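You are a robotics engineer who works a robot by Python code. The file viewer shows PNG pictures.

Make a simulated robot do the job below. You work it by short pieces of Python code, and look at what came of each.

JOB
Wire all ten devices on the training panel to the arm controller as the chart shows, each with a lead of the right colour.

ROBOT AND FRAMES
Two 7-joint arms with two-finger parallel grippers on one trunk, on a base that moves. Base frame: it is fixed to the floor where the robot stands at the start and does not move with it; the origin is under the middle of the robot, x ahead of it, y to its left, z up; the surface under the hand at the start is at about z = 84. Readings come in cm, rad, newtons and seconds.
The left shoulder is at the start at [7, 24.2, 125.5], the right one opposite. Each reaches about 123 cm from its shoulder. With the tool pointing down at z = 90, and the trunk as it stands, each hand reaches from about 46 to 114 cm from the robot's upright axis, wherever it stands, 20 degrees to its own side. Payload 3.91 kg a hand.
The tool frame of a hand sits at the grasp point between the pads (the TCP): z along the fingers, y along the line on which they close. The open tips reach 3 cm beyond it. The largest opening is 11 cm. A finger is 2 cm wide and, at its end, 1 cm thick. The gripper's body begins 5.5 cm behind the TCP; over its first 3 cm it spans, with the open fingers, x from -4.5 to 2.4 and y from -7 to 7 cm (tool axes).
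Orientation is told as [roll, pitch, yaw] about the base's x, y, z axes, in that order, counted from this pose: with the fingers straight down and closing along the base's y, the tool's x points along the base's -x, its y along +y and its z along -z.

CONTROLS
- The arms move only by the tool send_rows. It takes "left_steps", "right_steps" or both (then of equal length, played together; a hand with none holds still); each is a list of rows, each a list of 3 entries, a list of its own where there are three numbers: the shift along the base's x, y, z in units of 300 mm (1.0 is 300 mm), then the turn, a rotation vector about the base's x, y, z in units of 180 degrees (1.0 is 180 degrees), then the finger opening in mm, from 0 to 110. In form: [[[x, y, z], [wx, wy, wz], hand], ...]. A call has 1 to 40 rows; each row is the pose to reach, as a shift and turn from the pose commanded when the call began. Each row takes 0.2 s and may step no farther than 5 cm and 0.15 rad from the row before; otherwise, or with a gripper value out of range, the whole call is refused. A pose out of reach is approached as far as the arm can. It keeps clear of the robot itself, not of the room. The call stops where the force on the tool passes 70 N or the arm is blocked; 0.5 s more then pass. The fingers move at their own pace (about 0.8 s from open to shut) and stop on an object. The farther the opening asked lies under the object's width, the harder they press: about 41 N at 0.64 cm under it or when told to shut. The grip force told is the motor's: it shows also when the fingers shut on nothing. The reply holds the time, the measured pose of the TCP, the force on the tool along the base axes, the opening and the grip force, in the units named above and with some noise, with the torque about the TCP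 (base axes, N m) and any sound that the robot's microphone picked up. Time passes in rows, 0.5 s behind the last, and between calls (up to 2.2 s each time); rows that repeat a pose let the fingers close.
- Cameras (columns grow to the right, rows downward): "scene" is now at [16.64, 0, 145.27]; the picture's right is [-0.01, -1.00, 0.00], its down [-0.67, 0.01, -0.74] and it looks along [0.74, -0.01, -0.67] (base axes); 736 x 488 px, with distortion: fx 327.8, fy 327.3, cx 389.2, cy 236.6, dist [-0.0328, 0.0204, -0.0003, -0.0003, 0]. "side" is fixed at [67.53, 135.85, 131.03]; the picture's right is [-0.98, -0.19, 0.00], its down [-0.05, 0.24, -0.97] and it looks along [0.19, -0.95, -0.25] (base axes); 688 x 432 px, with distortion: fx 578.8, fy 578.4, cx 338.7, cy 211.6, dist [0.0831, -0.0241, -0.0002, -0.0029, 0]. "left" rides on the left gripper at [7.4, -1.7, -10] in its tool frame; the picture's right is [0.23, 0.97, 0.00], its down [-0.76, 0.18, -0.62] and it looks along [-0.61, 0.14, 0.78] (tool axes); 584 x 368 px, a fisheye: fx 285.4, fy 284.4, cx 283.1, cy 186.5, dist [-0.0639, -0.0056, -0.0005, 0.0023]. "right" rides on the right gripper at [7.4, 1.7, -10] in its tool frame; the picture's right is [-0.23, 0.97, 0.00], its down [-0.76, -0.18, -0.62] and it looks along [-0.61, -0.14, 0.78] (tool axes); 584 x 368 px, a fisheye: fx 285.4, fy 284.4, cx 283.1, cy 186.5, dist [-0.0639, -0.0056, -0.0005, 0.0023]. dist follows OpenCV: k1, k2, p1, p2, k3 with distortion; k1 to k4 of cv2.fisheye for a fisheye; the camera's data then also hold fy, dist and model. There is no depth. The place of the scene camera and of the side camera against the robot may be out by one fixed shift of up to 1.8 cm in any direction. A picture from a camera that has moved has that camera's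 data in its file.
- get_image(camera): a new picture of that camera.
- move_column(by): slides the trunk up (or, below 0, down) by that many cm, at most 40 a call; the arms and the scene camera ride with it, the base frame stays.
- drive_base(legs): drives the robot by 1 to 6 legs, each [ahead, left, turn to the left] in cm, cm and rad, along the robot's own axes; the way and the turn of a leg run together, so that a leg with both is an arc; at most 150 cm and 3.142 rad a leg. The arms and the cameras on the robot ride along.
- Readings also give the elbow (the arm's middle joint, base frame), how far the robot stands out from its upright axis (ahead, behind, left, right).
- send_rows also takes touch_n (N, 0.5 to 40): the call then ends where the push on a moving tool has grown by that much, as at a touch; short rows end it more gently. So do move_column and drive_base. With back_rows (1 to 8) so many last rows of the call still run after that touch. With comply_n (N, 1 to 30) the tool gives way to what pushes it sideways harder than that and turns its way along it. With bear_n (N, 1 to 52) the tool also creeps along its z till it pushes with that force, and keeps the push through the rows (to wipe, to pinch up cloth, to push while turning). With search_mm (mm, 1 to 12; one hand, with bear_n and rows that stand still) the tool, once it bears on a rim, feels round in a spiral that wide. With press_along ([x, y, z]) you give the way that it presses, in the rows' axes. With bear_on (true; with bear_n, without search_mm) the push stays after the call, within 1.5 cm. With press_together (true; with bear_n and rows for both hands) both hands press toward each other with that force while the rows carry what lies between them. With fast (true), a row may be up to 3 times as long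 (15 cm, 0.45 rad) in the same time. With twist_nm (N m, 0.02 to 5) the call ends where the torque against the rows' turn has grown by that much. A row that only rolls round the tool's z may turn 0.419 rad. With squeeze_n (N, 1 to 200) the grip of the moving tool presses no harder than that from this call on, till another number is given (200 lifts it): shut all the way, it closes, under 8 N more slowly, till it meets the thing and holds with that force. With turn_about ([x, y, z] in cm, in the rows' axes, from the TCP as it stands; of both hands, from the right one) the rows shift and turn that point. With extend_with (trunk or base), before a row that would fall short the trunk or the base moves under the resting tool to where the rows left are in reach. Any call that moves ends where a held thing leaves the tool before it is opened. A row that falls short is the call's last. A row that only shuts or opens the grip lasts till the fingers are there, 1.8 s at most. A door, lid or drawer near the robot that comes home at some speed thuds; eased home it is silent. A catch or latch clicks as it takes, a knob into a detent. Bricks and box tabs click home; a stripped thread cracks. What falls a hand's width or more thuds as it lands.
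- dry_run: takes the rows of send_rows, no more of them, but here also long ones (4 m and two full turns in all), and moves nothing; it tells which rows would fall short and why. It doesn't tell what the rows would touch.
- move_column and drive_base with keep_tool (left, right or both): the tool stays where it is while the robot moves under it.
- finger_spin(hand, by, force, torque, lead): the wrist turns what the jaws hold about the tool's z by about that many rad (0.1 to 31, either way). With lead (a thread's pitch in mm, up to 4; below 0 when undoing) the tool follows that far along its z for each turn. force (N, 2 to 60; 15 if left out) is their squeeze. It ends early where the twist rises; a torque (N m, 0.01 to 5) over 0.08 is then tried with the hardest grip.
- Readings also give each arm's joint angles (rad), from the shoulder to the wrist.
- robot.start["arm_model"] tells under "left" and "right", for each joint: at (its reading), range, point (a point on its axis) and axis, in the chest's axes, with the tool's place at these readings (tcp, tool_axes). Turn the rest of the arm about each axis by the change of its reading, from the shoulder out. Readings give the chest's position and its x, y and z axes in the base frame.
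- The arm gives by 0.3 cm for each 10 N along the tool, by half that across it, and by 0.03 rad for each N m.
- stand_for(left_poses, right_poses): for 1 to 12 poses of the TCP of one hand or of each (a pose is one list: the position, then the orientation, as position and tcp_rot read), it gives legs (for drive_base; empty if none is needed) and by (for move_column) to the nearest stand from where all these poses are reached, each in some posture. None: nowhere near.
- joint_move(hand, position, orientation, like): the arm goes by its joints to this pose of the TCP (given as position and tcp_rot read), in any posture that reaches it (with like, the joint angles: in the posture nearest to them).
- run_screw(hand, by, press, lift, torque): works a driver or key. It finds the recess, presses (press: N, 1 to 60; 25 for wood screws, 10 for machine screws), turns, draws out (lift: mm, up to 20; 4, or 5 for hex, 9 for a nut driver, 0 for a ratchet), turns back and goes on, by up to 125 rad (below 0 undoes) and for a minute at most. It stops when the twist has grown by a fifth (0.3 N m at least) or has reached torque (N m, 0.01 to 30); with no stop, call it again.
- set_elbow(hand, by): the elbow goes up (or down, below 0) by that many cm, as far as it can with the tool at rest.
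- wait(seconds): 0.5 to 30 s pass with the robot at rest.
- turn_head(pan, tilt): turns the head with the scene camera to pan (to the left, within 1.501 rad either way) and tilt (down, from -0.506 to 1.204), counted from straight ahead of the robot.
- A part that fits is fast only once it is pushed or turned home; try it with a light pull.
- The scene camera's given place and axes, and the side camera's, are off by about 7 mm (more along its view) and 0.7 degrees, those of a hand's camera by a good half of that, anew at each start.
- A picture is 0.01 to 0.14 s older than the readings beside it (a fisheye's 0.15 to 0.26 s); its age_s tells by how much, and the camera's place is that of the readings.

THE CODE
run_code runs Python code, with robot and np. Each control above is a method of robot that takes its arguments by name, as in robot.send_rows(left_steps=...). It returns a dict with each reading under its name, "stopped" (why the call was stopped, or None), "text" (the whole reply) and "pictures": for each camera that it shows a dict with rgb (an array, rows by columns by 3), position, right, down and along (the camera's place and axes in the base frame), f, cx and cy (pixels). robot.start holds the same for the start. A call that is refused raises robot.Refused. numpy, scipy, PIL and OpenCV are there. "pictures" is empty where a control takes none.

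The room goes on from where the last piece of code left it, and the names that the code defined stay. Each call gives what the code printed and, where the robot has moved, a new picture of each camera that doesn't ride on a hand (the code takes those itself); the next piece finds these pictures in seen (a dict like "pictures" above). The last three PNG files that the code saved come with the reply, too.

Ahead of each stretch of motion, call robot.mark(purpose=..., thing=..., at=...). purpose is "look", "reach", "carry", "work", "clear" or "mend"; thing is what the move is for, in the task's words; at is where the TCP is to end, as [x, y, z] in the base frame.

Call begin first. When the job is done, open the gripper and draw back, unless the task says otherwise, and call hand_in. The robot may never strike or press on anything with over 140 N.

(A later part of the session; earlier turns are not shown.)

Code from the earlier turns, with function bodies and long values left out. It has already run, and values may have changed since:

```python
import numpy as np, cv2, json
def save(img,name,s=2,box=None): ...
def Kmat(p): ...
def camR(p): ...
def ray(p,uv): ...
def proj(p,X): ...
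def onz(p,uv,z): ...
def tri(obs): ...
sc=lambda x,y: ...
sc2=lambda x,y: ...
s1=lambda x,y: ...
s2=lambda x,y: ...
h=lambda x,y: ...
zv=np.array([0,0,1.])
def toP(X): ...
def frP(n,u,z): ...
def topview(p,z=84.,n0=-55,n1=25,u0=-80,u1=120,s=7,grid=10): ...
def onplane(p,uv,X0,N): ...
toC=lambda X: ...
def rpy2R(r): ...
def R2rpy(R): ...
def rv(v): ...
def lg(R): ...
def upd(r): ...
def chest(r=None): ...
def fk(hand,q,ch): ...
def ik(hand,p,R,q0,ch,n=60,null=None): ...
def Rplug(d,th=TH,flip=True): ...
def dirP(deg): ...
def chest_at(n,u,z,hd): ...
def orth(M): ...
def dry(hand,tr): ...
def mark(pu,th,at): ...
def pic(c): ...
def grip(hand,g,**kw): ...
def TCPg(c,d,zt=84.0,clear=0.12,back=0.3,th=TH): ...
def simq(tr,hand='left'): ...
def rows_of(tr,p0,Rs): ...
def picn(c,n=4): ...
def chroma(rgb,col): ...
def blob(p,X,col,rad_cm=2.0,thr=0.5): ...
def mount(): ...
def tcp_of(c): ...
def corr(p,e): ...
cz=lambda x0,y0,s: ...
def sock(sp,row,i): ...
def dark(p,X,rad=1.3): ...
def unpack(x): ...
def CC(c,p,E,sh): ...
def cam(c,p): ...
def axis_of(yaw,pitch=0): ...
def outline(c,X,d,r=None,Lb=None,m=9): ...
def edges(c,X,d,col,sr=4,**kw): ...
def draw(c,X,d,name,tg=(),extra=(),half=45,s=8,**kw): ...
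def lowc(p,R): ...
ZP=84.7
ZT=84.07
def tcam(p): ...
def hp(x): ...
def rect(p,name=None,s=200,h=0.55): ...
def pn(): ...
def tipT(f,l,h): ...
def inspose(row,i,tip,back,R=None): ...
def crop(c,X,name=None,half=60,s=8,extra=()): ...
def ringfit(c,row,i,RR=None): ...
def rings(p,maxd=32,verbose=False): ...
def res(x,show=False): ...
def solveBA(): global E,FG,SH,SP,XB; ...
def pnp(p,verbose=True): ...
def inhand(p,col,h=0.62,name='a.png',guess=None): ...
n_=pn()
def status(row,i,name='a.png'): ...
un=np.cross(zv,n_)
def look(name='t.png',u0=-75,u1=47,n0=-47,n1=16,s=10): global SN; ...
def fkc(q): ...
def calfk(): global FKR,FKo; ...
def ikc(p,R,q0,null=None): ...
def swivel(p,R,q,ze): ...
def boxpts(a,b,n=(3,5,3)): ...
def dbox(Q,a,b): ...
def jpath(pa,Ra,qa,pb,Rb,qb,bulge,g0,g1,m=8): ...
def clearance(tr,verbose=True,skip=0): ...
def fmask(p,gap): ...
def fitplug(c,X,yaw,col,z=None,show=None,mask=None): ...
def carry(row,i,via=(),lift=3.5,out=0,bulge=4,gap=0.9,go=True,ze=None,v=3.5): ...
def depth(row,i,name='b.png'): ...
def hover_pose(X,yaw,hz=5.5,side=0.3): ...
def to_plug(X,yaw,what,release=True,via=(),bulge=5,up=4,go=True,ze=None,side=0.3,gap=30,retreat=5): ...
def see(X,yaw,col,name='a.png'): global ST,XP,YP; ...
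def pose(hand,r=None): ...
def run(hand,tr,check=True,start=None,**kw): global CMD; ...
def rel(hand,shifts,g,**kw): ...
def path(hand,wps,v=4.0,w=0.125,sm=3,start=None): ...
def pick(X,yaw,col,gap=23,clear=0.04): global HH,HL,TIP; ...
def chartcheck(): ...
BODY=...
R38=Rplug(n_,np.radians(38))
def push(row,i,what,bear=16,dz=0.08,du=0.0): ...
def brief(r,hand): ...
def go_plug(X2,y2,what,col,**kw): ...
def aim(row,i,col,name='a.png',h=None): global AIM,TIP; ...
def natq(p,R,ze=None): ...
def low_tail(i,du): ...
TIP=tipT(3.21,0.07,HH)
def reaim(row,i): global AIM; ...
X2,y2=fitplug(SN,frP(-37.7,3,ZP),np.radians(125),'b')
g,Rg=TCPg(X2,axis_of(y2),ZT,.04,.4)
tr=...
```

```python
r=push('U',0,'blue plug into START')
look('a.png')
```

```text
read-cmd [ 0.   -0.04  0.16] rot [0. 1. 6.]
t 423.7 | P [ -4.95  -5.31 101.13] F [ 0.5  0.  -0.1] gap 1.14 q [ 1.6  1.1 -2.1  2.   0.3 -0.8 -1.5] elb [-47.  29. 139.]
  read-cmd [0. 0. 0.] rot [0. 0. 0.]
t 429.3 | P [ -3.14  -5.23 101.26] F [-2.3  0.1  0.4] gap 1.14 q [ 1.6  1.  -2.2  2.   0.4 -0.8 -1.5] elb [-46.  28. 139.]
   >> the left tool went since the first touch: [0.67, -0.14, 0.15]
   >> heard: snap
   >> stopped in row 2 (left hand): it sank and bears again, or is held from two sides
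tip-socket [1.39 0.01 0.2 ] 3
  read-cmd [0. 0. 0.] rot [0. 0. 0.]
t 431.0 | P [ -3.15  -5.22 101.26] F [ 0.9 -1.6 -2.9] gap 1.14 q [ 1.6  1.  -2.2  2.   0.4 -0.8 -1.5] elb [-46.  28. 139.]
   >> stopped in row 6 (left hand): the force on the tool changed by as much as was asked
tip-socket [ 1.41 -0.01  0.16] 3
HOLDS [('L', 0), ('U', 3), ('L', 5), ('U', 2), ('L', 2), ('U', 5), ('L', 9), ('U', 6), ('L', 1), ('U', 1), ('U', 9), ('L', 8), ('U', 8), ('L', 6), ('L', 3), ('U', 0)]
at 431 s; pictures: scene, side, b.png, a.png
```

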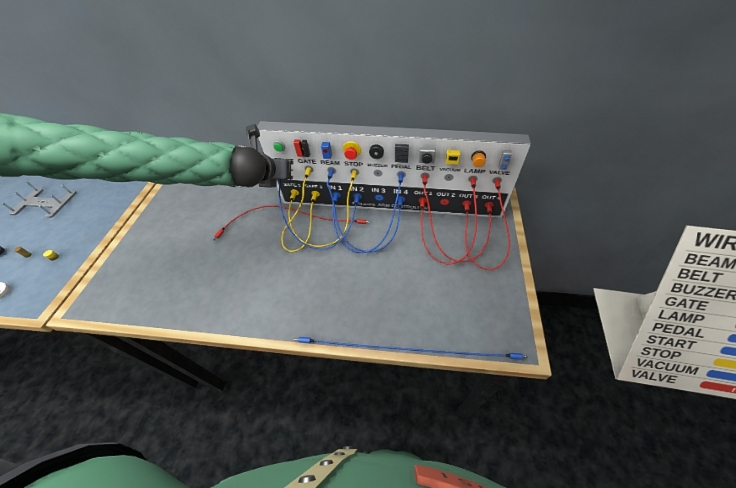

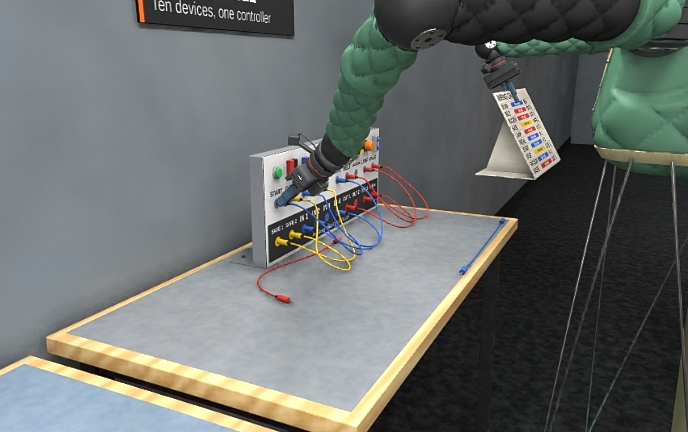

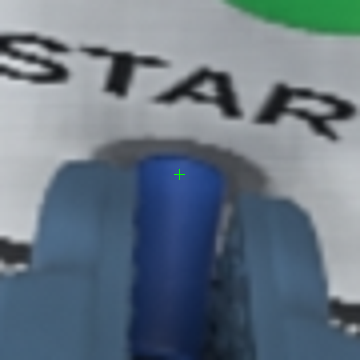

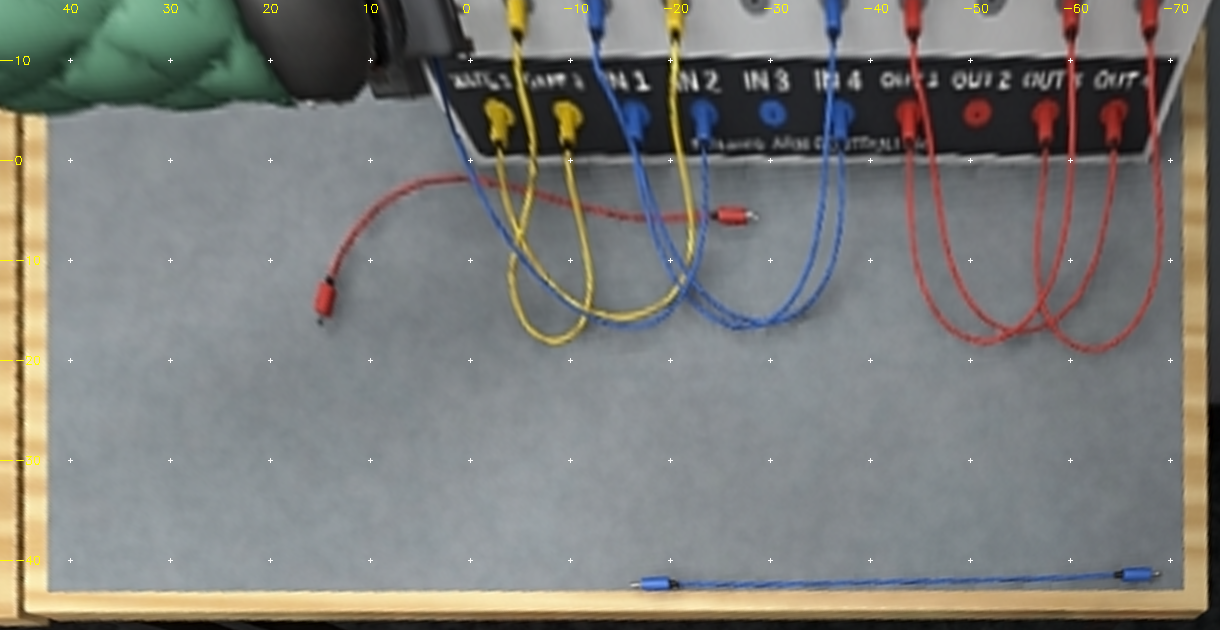

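```python
print(BODY.min(0),BODY.max(0))
X2,y2=fitplug(SN,frP(-13.7,14.5,ZP),np.radians(170),'r')
via=[(frP(-17,0,106),Rplug(dirP(20))),(frP(-18,14,103),Rplug(dirP(90)))]
tr=to_plug(X2,y2,None,go=False,via=via,bulge=0,retreat=5,ze=136,up=2)
for p,R,g in tr[::2]: print(toP(p).round(1), toP(p-R[:,2]*20).round(1))
print(clearance(tr,skip=6,verbose=False))
g,Rg=TCPg(X2,axis_of(y2),ZT,.04,.4); print(dry('left',tr+[(g,Rg,23)]))
```

```text
[ -4.79  -6.3  -23.79] [10.2  6.3 -5.5]
plug [-13.88  14.63  84.7 ] yaw 166.3 r 0.600 L 2.60 n 31 med 0.02
clear {'body-panel': (3.2, 25), 'fing-dev': (3.9, 4)}
32 qb [ 1.51  0.85 -2.17  1.26  1.85 -1.81  0.1 ] every row is in reach
NOT RUN
[ -3.4  -5.2 101.4] [-18.2  -5.1 114.9]
[ -5.4  -5.2 102.7] [-20.2  -5.1 116.1]
[ -9.2  -4.4 104.4] [-24.   -5.1 117.8]
[-14.   -1.7 105.4] [-28.6  -5.2 118.6]
[-16.5   1.7 105.3] [-29.9  -4.9 118.5]
[-16.5   5.1 104.3] [-27.7  -4.3 118. ]
[-16.6   8.  103.5] [-25.1  -3.5 117.5]
[-17.   10.6 103.1] [-22.5  -2.8 116.9]
[-17.6  12.8 102.9] [-19.7  -1.9 116.2]
[-17.9  14.4 101.9] [-16.3  -0.5 115.2]
[-17.7  15.2 100. ] [-12.3   1.5 113.6]
[-17.1  15.5  98.4] [ -8.5   3.6 112. ]
[-16.1  15.3  97.1] [ -4.7   5.7 110.4]
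[-14.4  14.7  95.8] [ -1.    7.8 108.9]
[-12.6  14.1  94.1] [  2.    9.6 107. ]
[-12.   13.9  92.6] [  2.9  10.2 105.4]
{'body-panel': (3.2, 25), 'body-dev': (5.0, 23), 'body-table': (8.3, 31), 'body-wall': (12.1, 30), 'body-plugs': (10.2, 28), 'fing-panel': (10.5, 6), 'fing-dev': (8.2, 6), 'fing-table': (5.5, 31), 'fing-wall': (25.6, 31), 'fing-plugs': (8.5, 6)}
every row is in reach
at 431 s; pictures: scene, side
```

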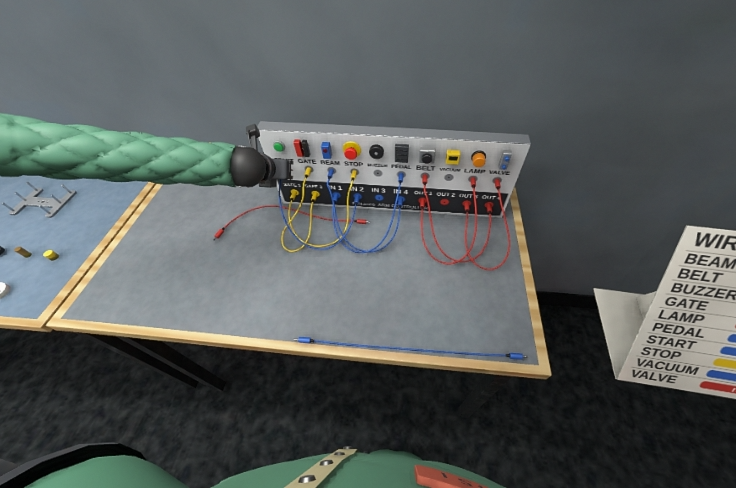

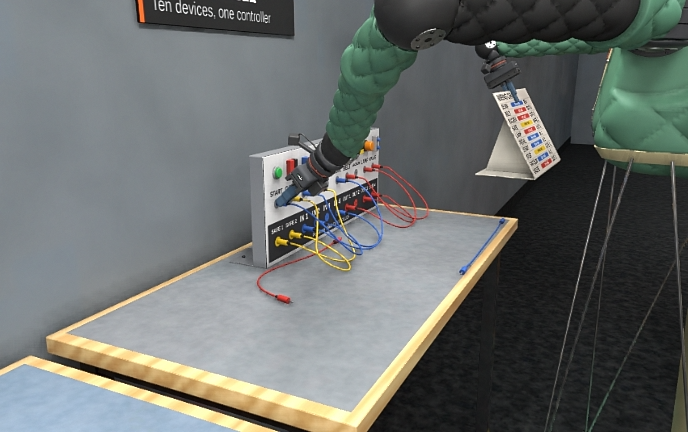

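```python
via=[(frP(-17,0,106),Rplug(dirP(20))),(frP(-18.5,17.5,103),Rplug(dirP(90)))]
go_plug(X2,y2,('blue plug in START','red lead for BUZZER and OUT 2'),'r',via=via,bulge=0,retreat=5,ze=136,up=2)
```

```text
clear {'fing-dev': (3.9, 4)}
32 qb [ 1.51  0.85 -2.17  1.26  1.85 -1.81  0.1 ] every row is in reach
NOT RUN
clear {'fing-dev': (3.9, 4)}
32 qb [ 1.51  0.85 -2.17  1.26  1.85 -1.81  0.1 ] every row is in reach
t 431.7 | P [ -3.27  -5.27 101.26] F [-0.3  1.   0.4] gap 2.85 q [ 1.6  1.  -2.2  2.   0.4 -0.8 -1.5] elb [-46.  28. 139.]
  read-cmd [-0.04  0.01  0.03] rot [ 2. -5.  0.]
t 438.5 | P [-11.99  13.86  92.34] F [0.1 0.4 0.8] gap 2.96 q [ 1.4  0.9 -2.   1.2  1.7 -1.9  0.1] elb [-40.  22. 131.]
pnp [] res nan px dp [-0.  0.  0.] dR [-0.  0.  0.]
plug [-13.93  14.5   84.7 ] yaw 166.6 r 0.602 L 2.57 n 31 med 0.23
at 439 s; pictures: scene, side, a.png
```

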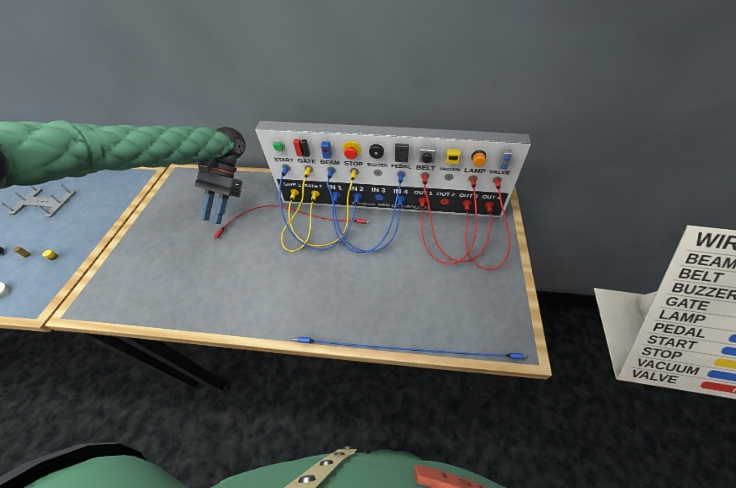

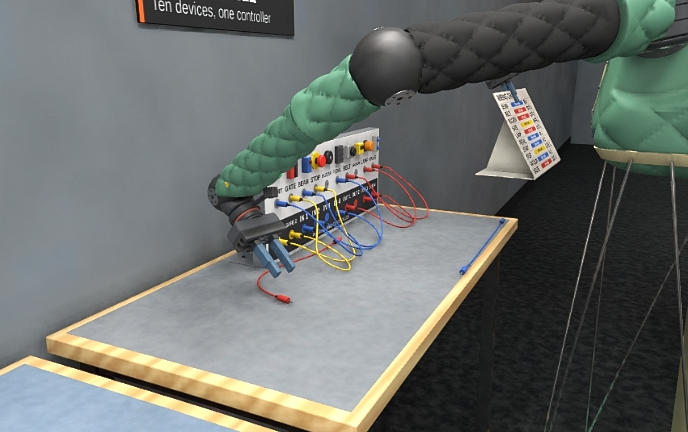

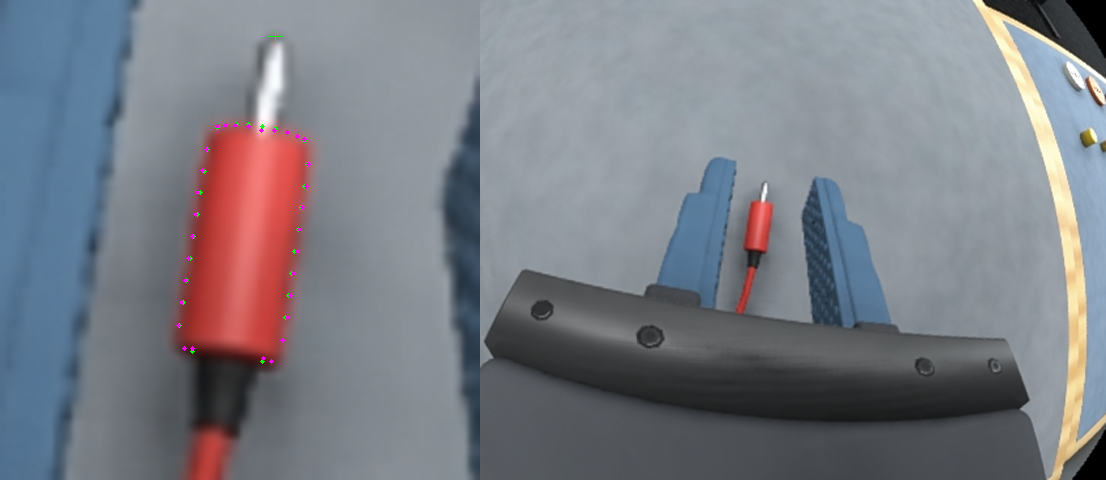

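```python
if pick((XP+X2)/2,(YP+y2)/2,'r'):
    p,R=pose('left')
    R42=Rplug(dirP(15),np.radians(42)); R45=Rplug(dirP(0),np.radians(45))
    w1=[(p+zv*1.3+un*.3,R,0,1.2),(frP(-11.5,21,91.5),Rplug(dirP(138)),0),(frP(-9.5,31,98),Rplug(dirP(102)),0),(frP(-9.5,38,112),Rplug(dirP(72)),0),(frP(-12,31,124),Rplug(dirP(55)),0),(frP(-17,20,133),Rplug(dirP(35)),0)]
    tr1=path('left',w1,sm=2.5,v=3.5); clearance(tr1); print(len(tr1),dry('left',tr1))
```

```text
clear {'body-table': (2.8, 5), 'fing-table': (0.0, 5)}
  read-cmd [-0.06  0.05  0.05] rot [ 5. -5. -0.]
t 440.5 | P [-11.94  14.2   86.86] F [-0.3 -1.1 -1.1] gap 1.16 q [ 1.3  0.8 -2.   1.1  1.7 -1.8  0.1] elb [-39.  20. 128.]
corner z 84.1 84.16 h 0.57
front arc 1.91 width 1.21 l0 -0.04 yaw -1.8 -> tip f 3.16 l -0.09
clear {'body-table': (3.0, 0), 'fing-table': (0.2, 0)}
27 every row is in reach
at 441 s; pictures: scene, side
```

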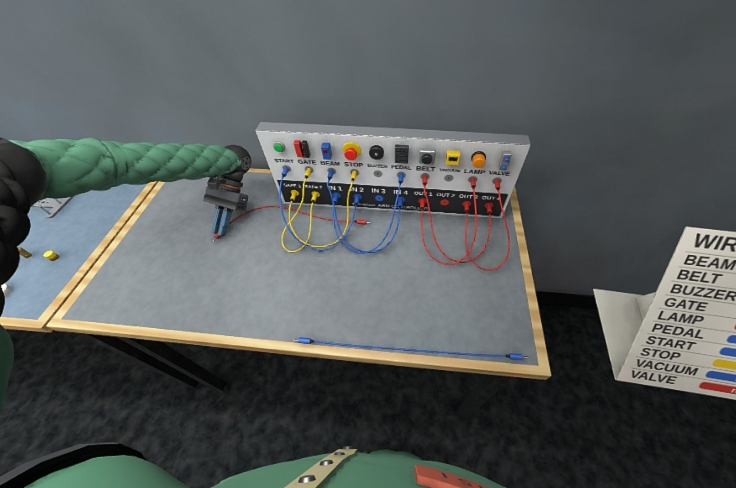

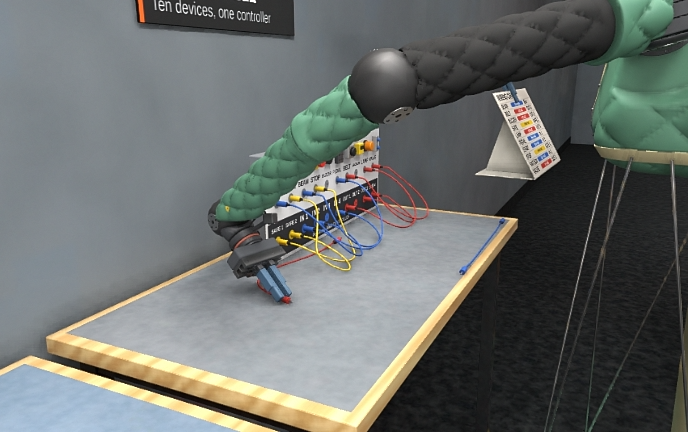

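```python
mark('carry','red lead to OUT 2',inspose('L',7,TIP,0.9)[0])
r=run('left',tr1)
look('a.png')
```

```text
read-cmd [-0.14 -0.13  0.03] rot [-3.  5.  0.]
t 446.8 | P [-17.14  19.87 133.03] F [0.1 0.2 0.5] gap 1.16 q [ 2.   1.6 -1.8  2.2  0.8 -1.4 -1.9] elb [-73.  36. 140.]
at 447 s; pictures: scene, side, a.png
```

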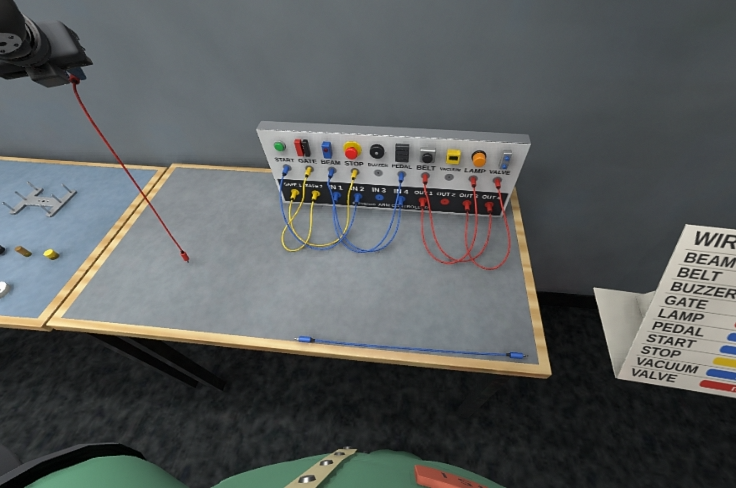

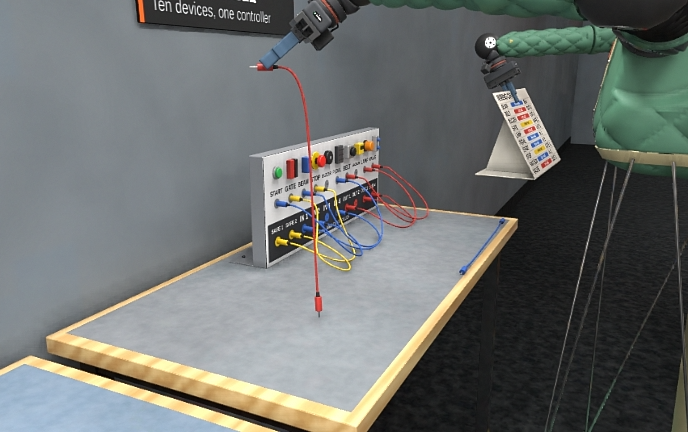

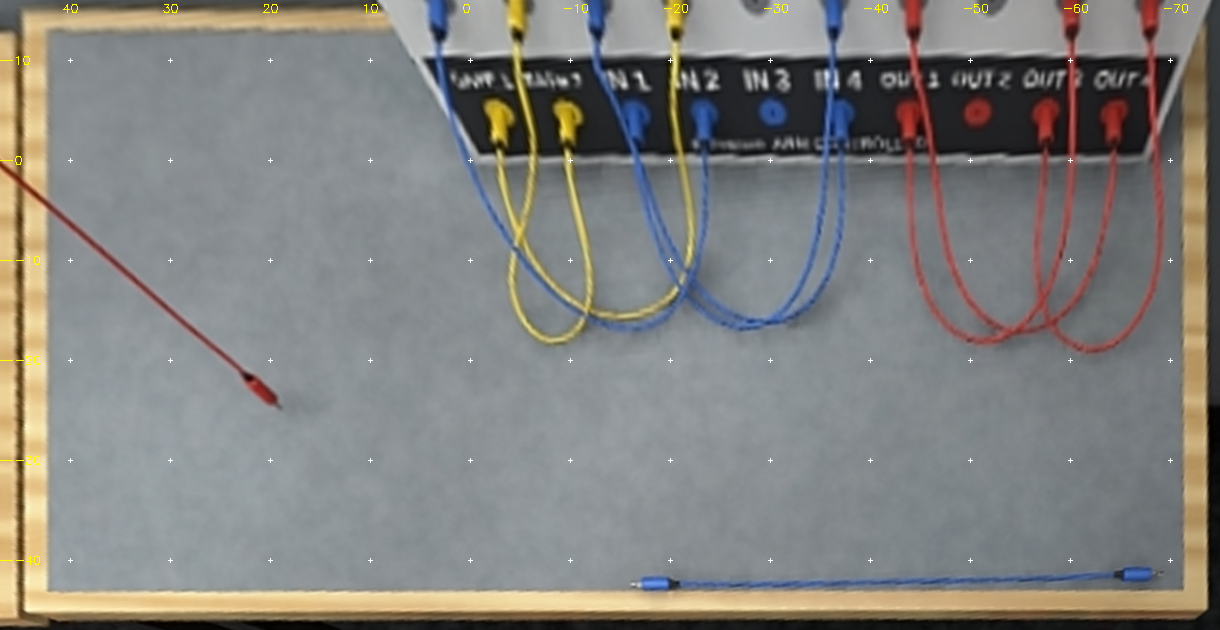

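```python
R42=Rplug(dirP(15),np.radians(42)); R45=Rplug(dirP(0),np.radians(45))
lt=low_tail(7,-1.0); lt[0]=(lt[0][0]+zv*2.5,)+lt[0][1:]
w2=[(frP(-20.5,5,133.3),R42,0),(frP(-23,-11,131),R38,0),(frP(-24.5,-20,125),R38,0),(frP(-25.5,-36,115),R45,0),(frP(-24,-49,102),Rplug(dirP(0)),0)]+lt
tr2=path('left',w2,sm=2.5,v=4.0); clearance(tr2); print(len(tr2),dry('left',tr2))
if len(tr2)<=40 and run('left',tr2): aim('L',7,'r')
```

```text
clear {'fing-panel': (2.5, 33), 'fing-plugs': (3.9, 31)}
34 every row is in reach
  read-cmd [-0.07 -0.09  0.06] rot [-1.  5. -1.]
t 456.4 | P [ -5.54 -50.15  91.59] F [ 0.8 -0.4 -0.7] gap 1.16 q [ 1.4  0.3 -2.1  1.7  0.4 -1.3 -1.2] elb [-24.  -6. 129.]
pnp ['U8', 'L6', 'L7', 'L8', 'L9'] res 0.10 px dp [-0.27 -0.03 -0.07] dR [-0.68  1.12  0.89]
front arc 1.89 width 1.15 l0 -0.01 yaw -0.0 -> tip f 3.14 l -0.02
tip-socket pnp [-1.2  -0.02  0.03] cmd [-0.92  0.08  0.07] read [-1.   -0.02  0.11]
at 456 s; pictures: scene, side, a.png
```

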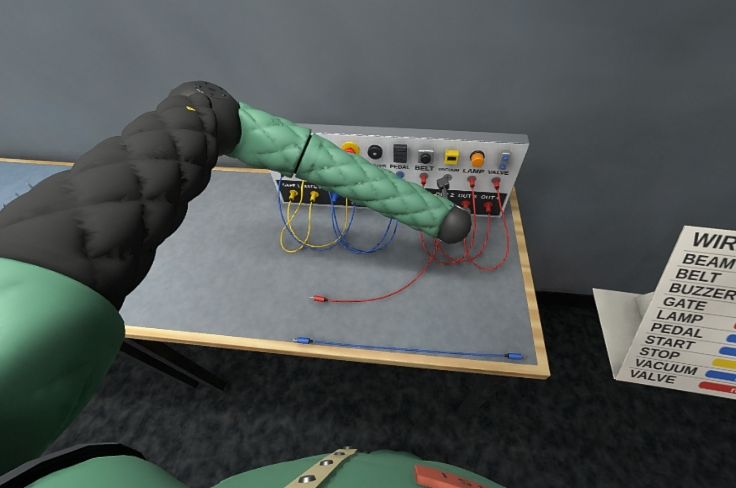

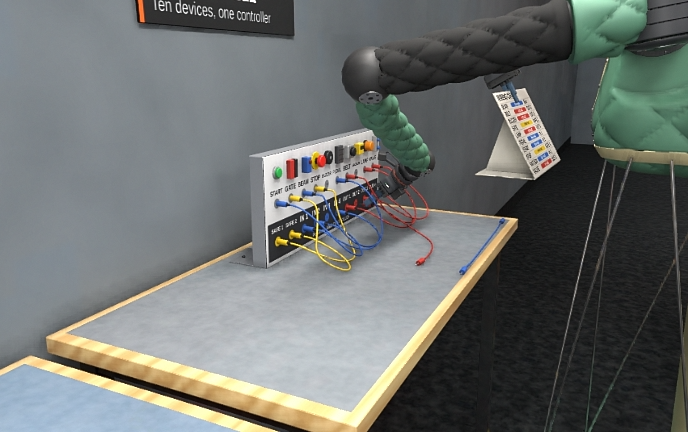

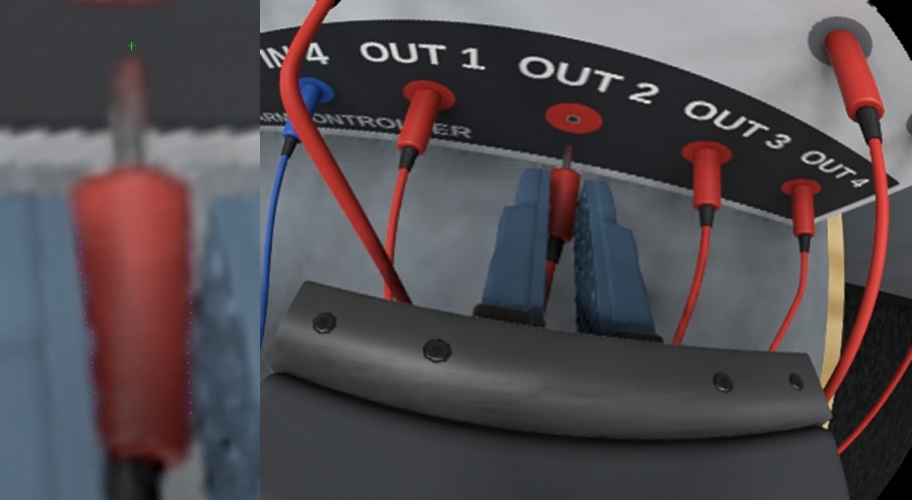

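```python
r=push('L',7,'red plug into OUT 2')
look('a.png',u0=-75,u1=5,s=14)
```

```text
read-cmd [-0.05 -0.12 -0.01] rot [-1.  7. -1.]
t 457.1 | P [ -4.8  -50.18  91.54] F [-0.3  0.1  0. ] gap 1.16 q [ 1.4  0.3 -2.1  1.7  0.4 -1.2 -1.2] elb [-24.  -6. 129.]
  read-cmd [0. 0. 0.] rot [0. 0. 0.]
t 461.4 | P [ -2.95 -50.12  91.88] F [-1.9 -0.9  0.2] gap 1.16 q [ 1.4  0.3 -2.1  1.7  0.4 -1.2 -1.2] elb [-24.  -7. 130.]
   >> the left tool went since the first touch: [1.3, -0.36, 0.2]
   >> heard: snap
   >> stopped in row 2 (left hand): it sank and bears again, or is held from two sides
tip-socket [1.42 0.03 0.16] 7
  read-cmd [0. 0. 0.] rot [0. 0. 0.]
t 462.9 | P [ -2.96 -50.13  91.86] F [-0.2  0.4 -0.7] gap 1.16 q [ 1.4  0.3 -2.1  1.7  0.4 -1.2 -1.2] elb [-24.  -7. 130.]
   >> stopped in row 5 (left hand): the force on the tool changed by as much as was asked
tip-socket [1.42 0.03 0.16] 7
HOLDS [('L', 0), ('U', 3), ('L', 5), ('U', 2), ('L', 2), ('U', 5), ('L', 9), ('U', 6), ('L', 1), ('U', 1), ('U', 9), ('L', 8), ('U', 8), ('L', 6), ('L', 3), ('U', 0), ('L', 7)]
at 463 s; pictures: scene, side, b.png, a.png
```

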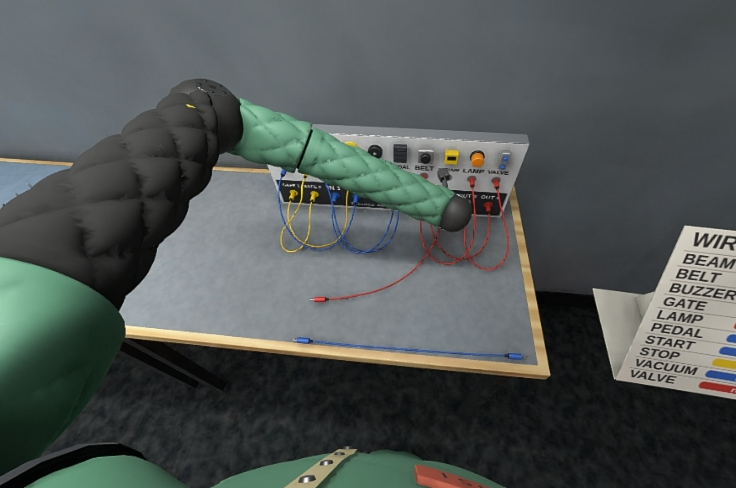

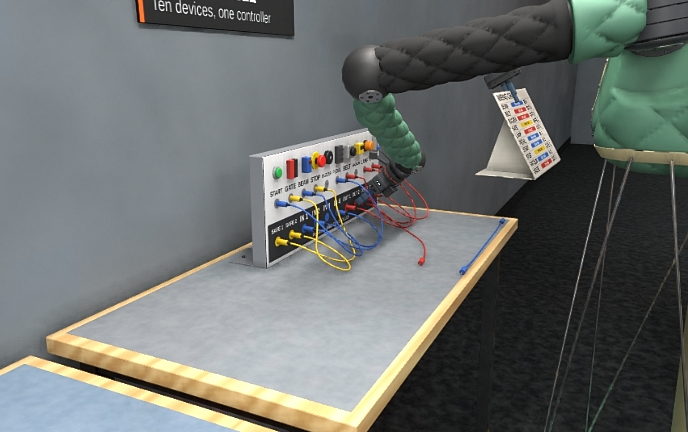

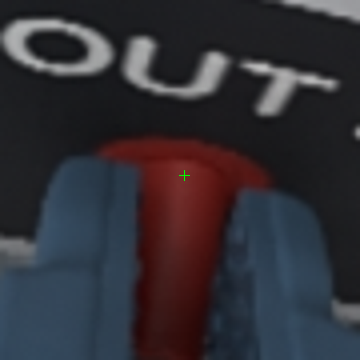

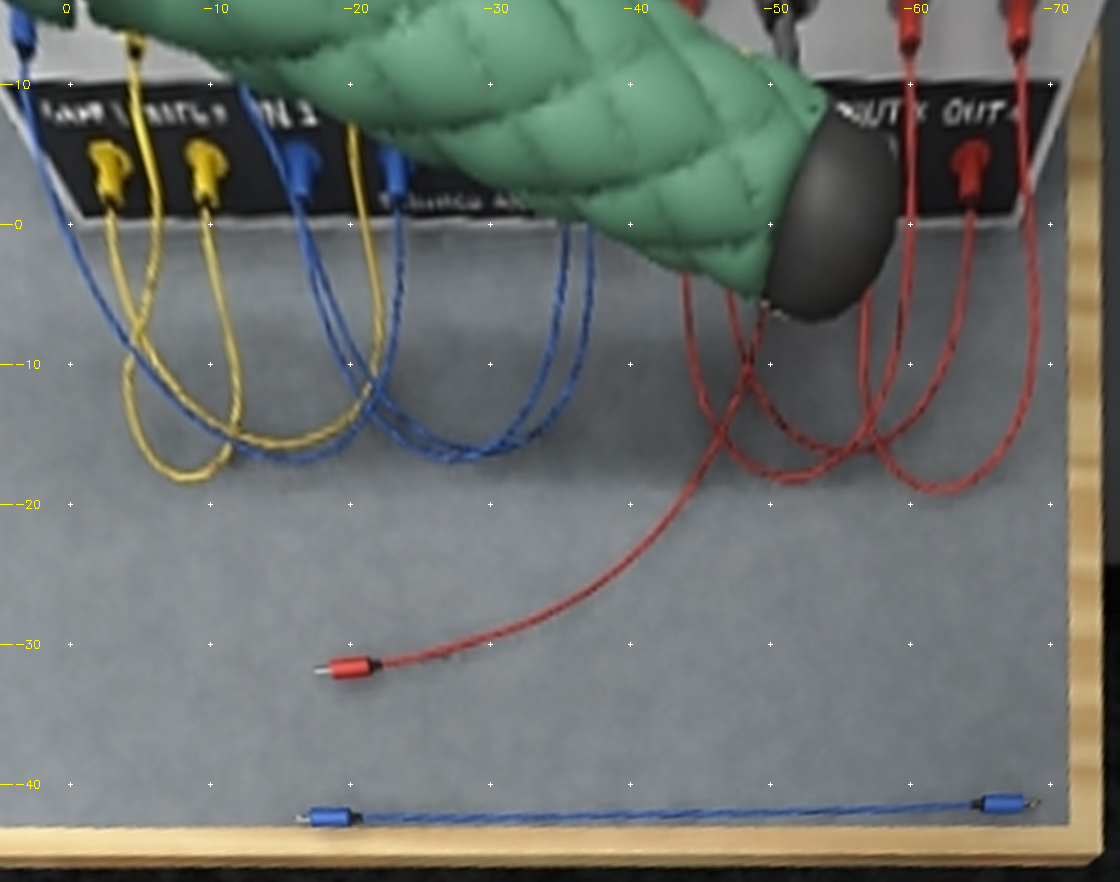

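```python
X2,y2=fitplug(SN,frP(-31.7,-20,ZP),np.radians(95),'r')
go_plug(X2,y2,('red plug in OUT 2','other plug of the red lead, for BUZZER'),'r',via=[(frP(-21,-48.5,101.5),Rplug(dirP(5)))],bulge=0,retreat=7,ze=135,up=3)
```

```text
plug [-31.65 -19.95  84.7 ] yaw 96.6 r 0.600 L 2.60 n 31 med 0.02
clear {}
26 qb [ 1.51  0.5  -2.21  2.1   1.36 -1.88  0.25] every row is in reach
NOT RUN
clear {}
26 qb [ 1.51  0.5  -2.21  2.1   1.36 -1.88  0.25] every row is in reach
t 464.6 | P [ -3.21 -50.07  91.84] F [-0.9 -0.2  0.7] gap 2.84 q [ 1.4  0.3 -2.1  1.7  0.4 -1.2 -1.2] elb [-24.  -6. 130.]
  read-cmd [ 0.09 -0.03  0.18] rot [-2.  4. -3.]
t 470.4 | P [-31.63 -22.06  92.49] F [-0.3 -0.5  0.5] gap 2.99 q [ 1.5  0.5 -2.2  2.1  1.3 -1.8  0.2] elb [-27.   5. 133.]
pnp [] res nan px dp [0. 0. 0.] dR [-0.  0.  0.]
plug [-31.67 -19.99  84.7 ] yaw 96.9 r 0.601 L 2.59 n 31 med 0.15
at 470 s; pictures: scene, side, a.png
```

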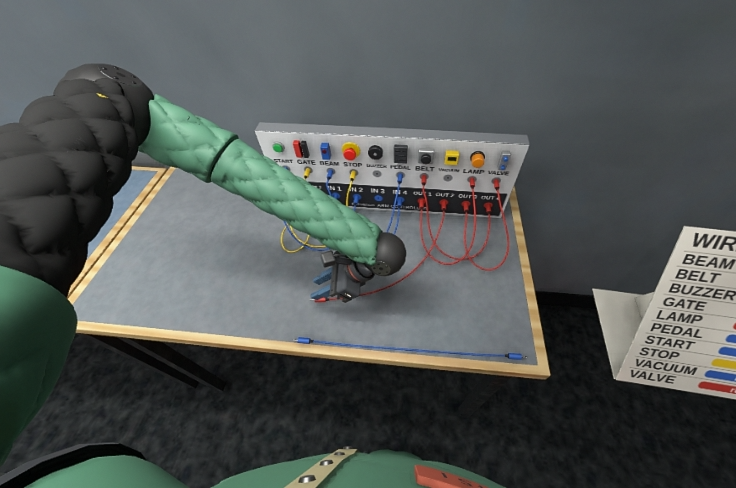

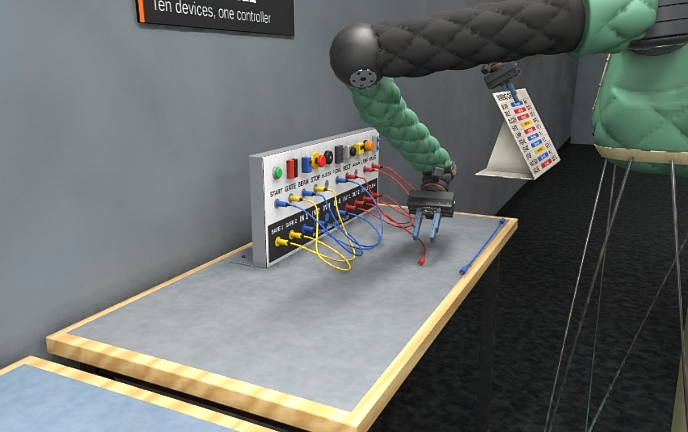

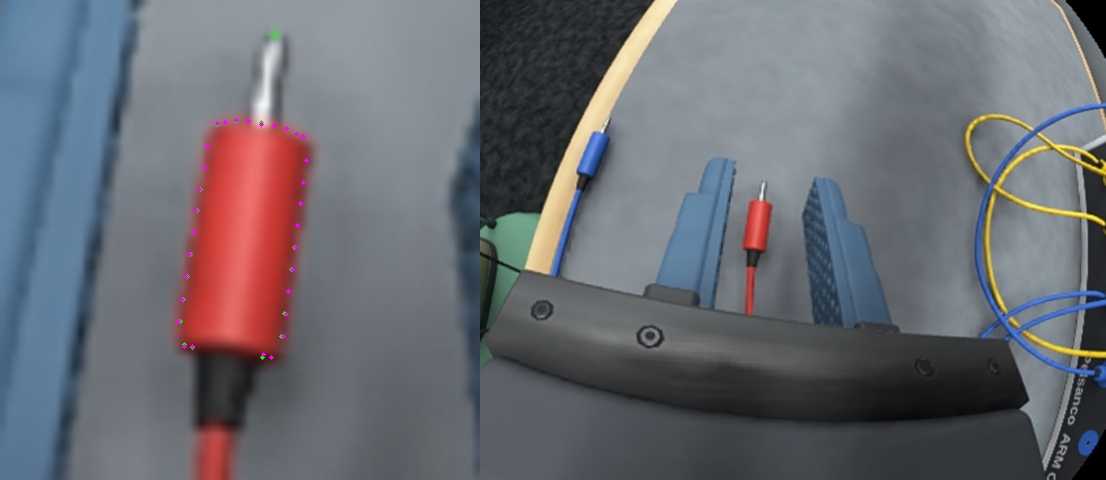

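```python
if pick((XP+X2)/2,(YP+y2)/2,'r'):
    mark('carry','red plug to BUZZER',inspose('U',4,TIP,0.9)[0])
    p,R=pose('left'); pi_,Ri=inspose('U',4,TIP,0.9); pi_=pi_+zv*.07
    wps=[(p+zv*1.2-un*.2,R,0,1.2),(p+zv*3.5+n_*.6-un*1.0,R,0,2),(frP(-26,-26,96),Rplug(dirP(55)),0),(frP(-17,-30,101.3),Rplug(dirP(12)),0),(pi_-n_*2.5,Ri,0,2.5),(pi_,Ri,0,1.0)]
    tr=path('left',wps,sm=2.5,v=3.5); clearance(tr); print(len(tr))
    if run('left',tr): aim('U',4,'r')
```

```text
clear {'body-table': (2.7, 5), 'fing-table': (-0.0, 5)}
  read-cmd [-0.    0.05  0.12] rot [ 0. -2. -3.]
t 472.6 | P [-31.46 -21.92  86.84] F [ 0.1 -0.5 -0.3] gap 1.19 q [ 1.4  0.5 -2.3  2.   1.3 -1.8  0.2] elb [-27.   4. 130.]
corner z 84.1 84.15 h 0.58
front arc 1.85 width 1.15 l0 -0.02 yaw -0.0 -> tip f 3.10 l -0.02
clear {'body-table': (2.9, 0), 'fing-panel': (2.5, 24), 'fing-dev': (3.2, 23), 'fing-table': (0.1, 0)}
25
  read-cmd [-0.12  0.02  0.07] rot [-2. 10.  2.]
t 477.9 | P [ -5.56 -30.91 101.07] F [ 0.4 -0.3  1.1] gap 1.19 q [ 1.6  0.6 -2.2  2.   0.4 -1.1 -1.2] elb [-30.  11. 140.]
pnp ['U1', 'U2', 'U3', 'U4', 'U5', 'U6', 'U7', 'U8', 'L3', 'L5'] res 0.06 px dp [-0.13 -0.19  0.02] dR [1.72 0.92 0.43]
front arc 1.82 width 1.13 l0 -0.01 yaw 0.7 -> tip f 3.07 l 0.01
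tip-socket pnp [-1.06  0.01  0.03] cmd [-0.93  0.03  0.07] read [-1.07  0.05  0.1 ]
at 478 s; pictures: scene, side, a.png
```

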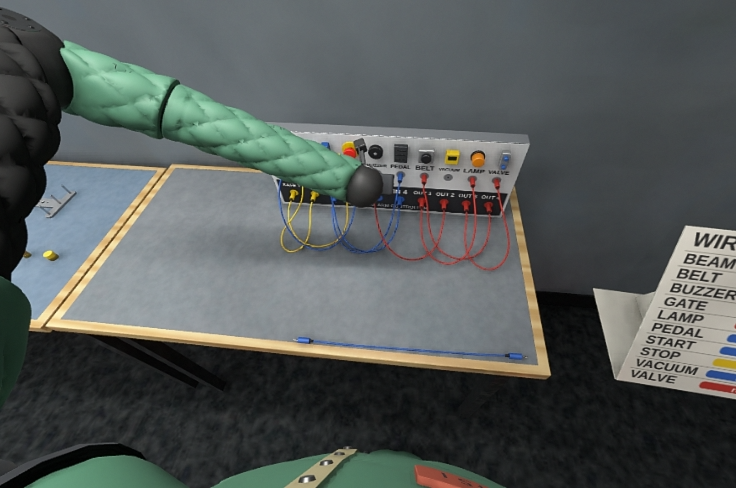

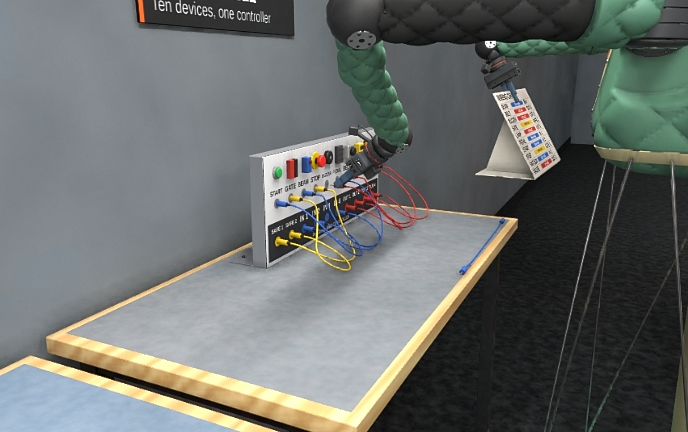

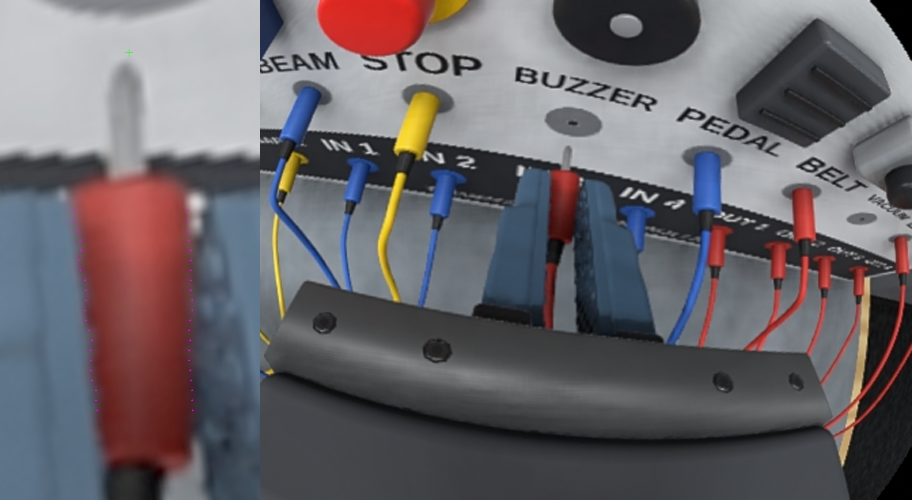

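```python
r=push('U',4,'red plug into BUZZER')
look('a.png',u0=-75,u1=5,n0=-50,s=14)
```

```text
read-cmd [-0.    0.21  0.03] rot [-2. 10.  3.]
t 478.6 | P [ -4.76 -30.75 101.05] F [-1.1 -0.3 -0.9] gap 1.19 q [ 1.6  0.6 -2.2  2.   0.4 -1.1 -1.2] elb [-30.  11. 140.]
  read-cmd [0. 0. 0.] rot [0. 0. 0.]
t 483.2 | P [ -2.91 -30.87 101.33] F [-1.5  0.4  1.2] gap 1.19 q [ 1.6  0.6 -2.2  1.9  0.4 -1.1 -1.3] elb [-29.  11. 141.]
   >> the left tool went since the first touch: [0.68, -0.2, 0.08]
   >> heard: snap
   >> stopped in row 2 (left hand): it sank and bears again, or is held from two sides
tip-socket [1.42 0.02 0.14] 6
  read-cmd [-0. -0.  0.] rot [0. 0. 0.]
t 484.7 | P [ -2.9  -30.86 101.34] F [-0.4  1.4 -1. ] gap 1.19 q [ 1.6  0.6 -2.2  1.9  0.4 -1.1 -1.3] elb [-29.  10. 141.]
   >> stopped in row 5 (left hand): the force on the tool changed by as much as was asked
tip-socket [1.43 0.02 0.13] 5
HOLDS [('L', 0), ('U', 3), ('L', 5), ('U', 2), ('L', 2), ('U', 5), ('L', 9), ('U', 6), ('L', 1), ('U', 1), ('U', 9), ('L', 8), ('U', 8), ('L', 6), ('L', 3), ('U', 0), ('L', 7), ('U', 4)]
at 485 s; pictures: scene, side, b.png, a.png
```

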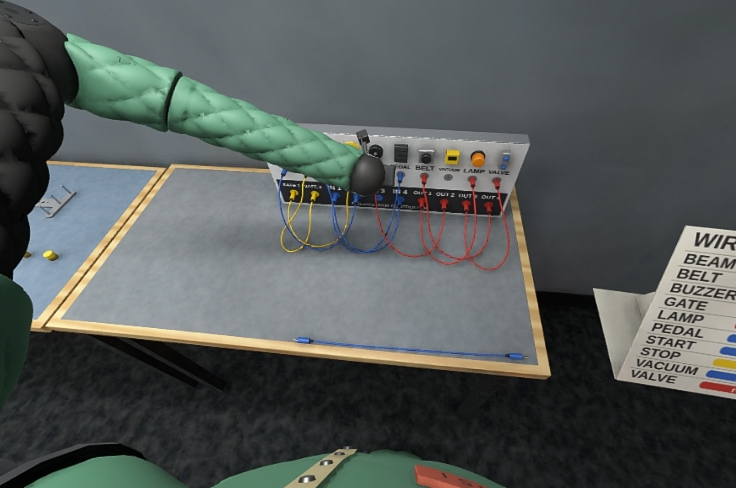

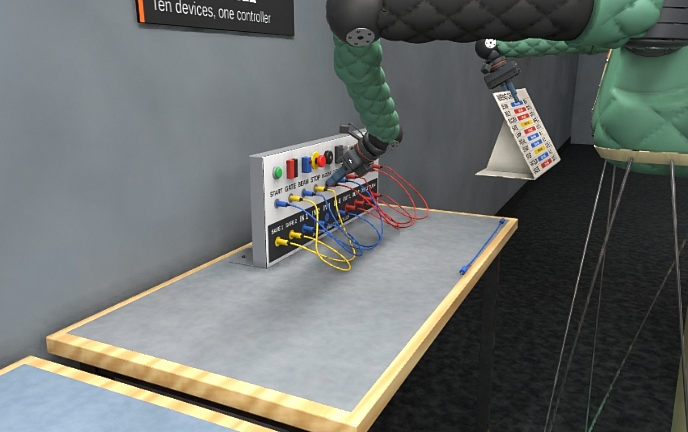

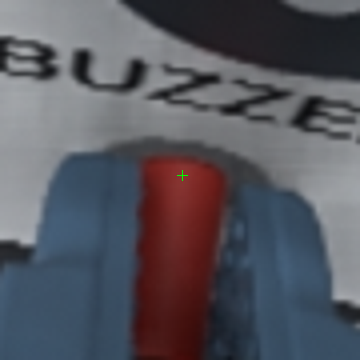

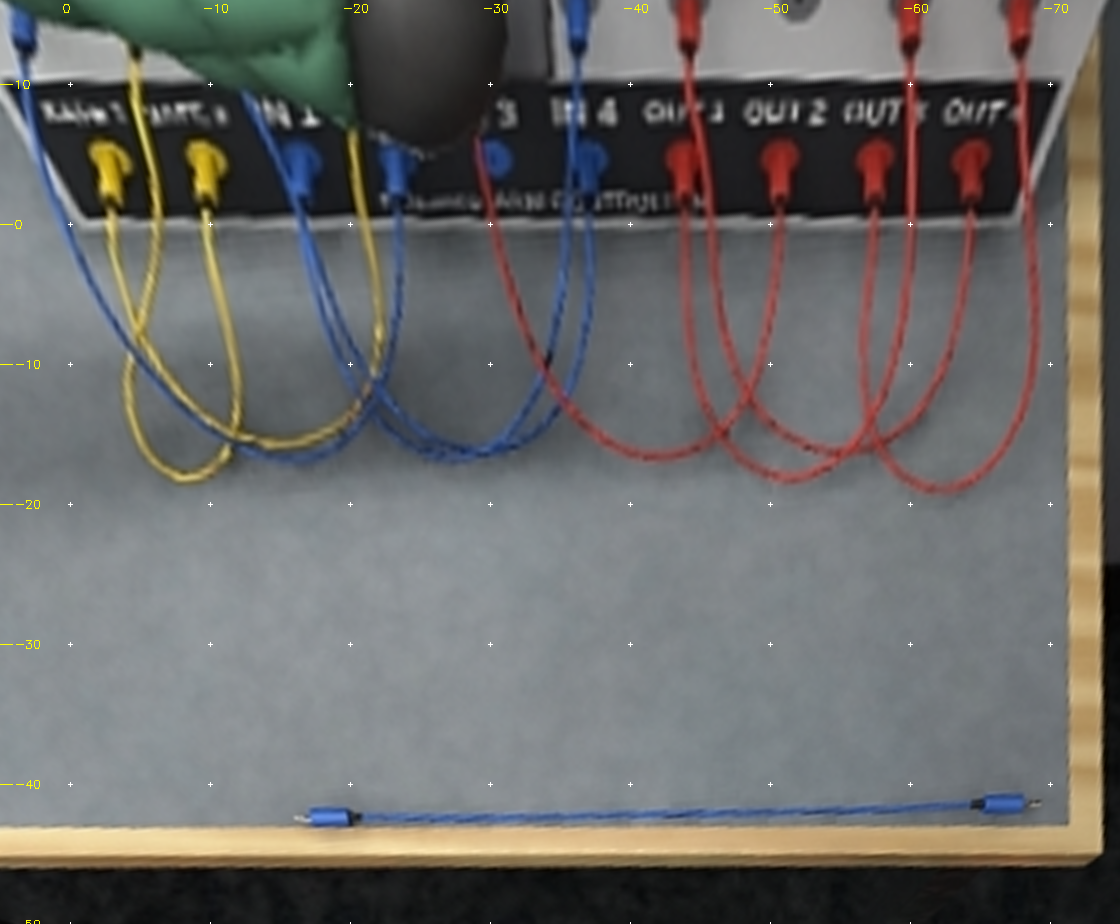

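```python
for n,u,y in [(-41.4,-66.6,-88),(-38,-62,-110),(-38,-62,-125),(-36,-58,-115),(-34,-56,-125),(-32,-52,-120),(-39,-54,-100),(-42.3,-18.5,92)]:
    X=frP(n,u,ZP); yy=np.radians(y)
    g,Rg=TCPg(X,axis_of(yy),ZT,.04,.4)
    print((n,u,y))
    tr=to_plug(X,yy,None,go=False,via=[(frP(-21,-33,104),Rplug(dirP(0)))],bulge=0,retreat=5,ze=133,up=3)
    print('   ->',dry('left',tr+[(g,Rg,23)])[:300] if len(tr)<40 else 'long')
```

```text
(-41.4, -66.6, -88)
clear {}
25 qb [ 1.48  0.17 -2.21  2.15  0.09 -0.54 -1.81] every row is in reach
NOT RUN
   -> every row is in reach
(-38, -62, -110)
clear {}
30 qb [ 1.59  0.22 -2.29  2.04  1.08 -0.07 -3.  ] every row is in reach
NOT RUN
   -> every row is in reach
(-38, -62, -125)
clear {}
32 qb [ 1.47  0.28 -2.12  1.95 -1.01  0.39 -1.13] every row is in reach
NOT RUN
   -> every row is in reach
(-36, -58, -115)
clear {}
31 qb [ 1.47  0.39 -2.13  2.02 -1.25  0.3  -0.85] every row is in reach
NOT RUN
   -> every row is in reach
(-34, -56, -125)
clear {}
31 qb [ 1.47  0.41 -2.11  1.94 -0.92  0.48 -1.3 ] every row is in reach
NOT RUN
   -> every row is in reach
(-32, -52, -120)
clear {}
31 qb [ 1.46  0.5  -2.1   1.97 -0.95  0.47 -1.27] every row is in reach
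NOT RUN
   -> every row is in reach
(-39, -54, -100)
clear {}
28 qb [ 1.47  0.47 -2.21  2.19  0.61 -0.24 -2.63] every row is in reach
NOT RUN
   -> every row is in reach
(-42.3, -18.5, 92)
clear {}
27 qb [ 1.47  0.49 -2.28  2.31  1.3  -1.9   0.44] every row is in reach
NOT RUN
   -> every row is in reach
at 485 s; pictures: scene, side
```

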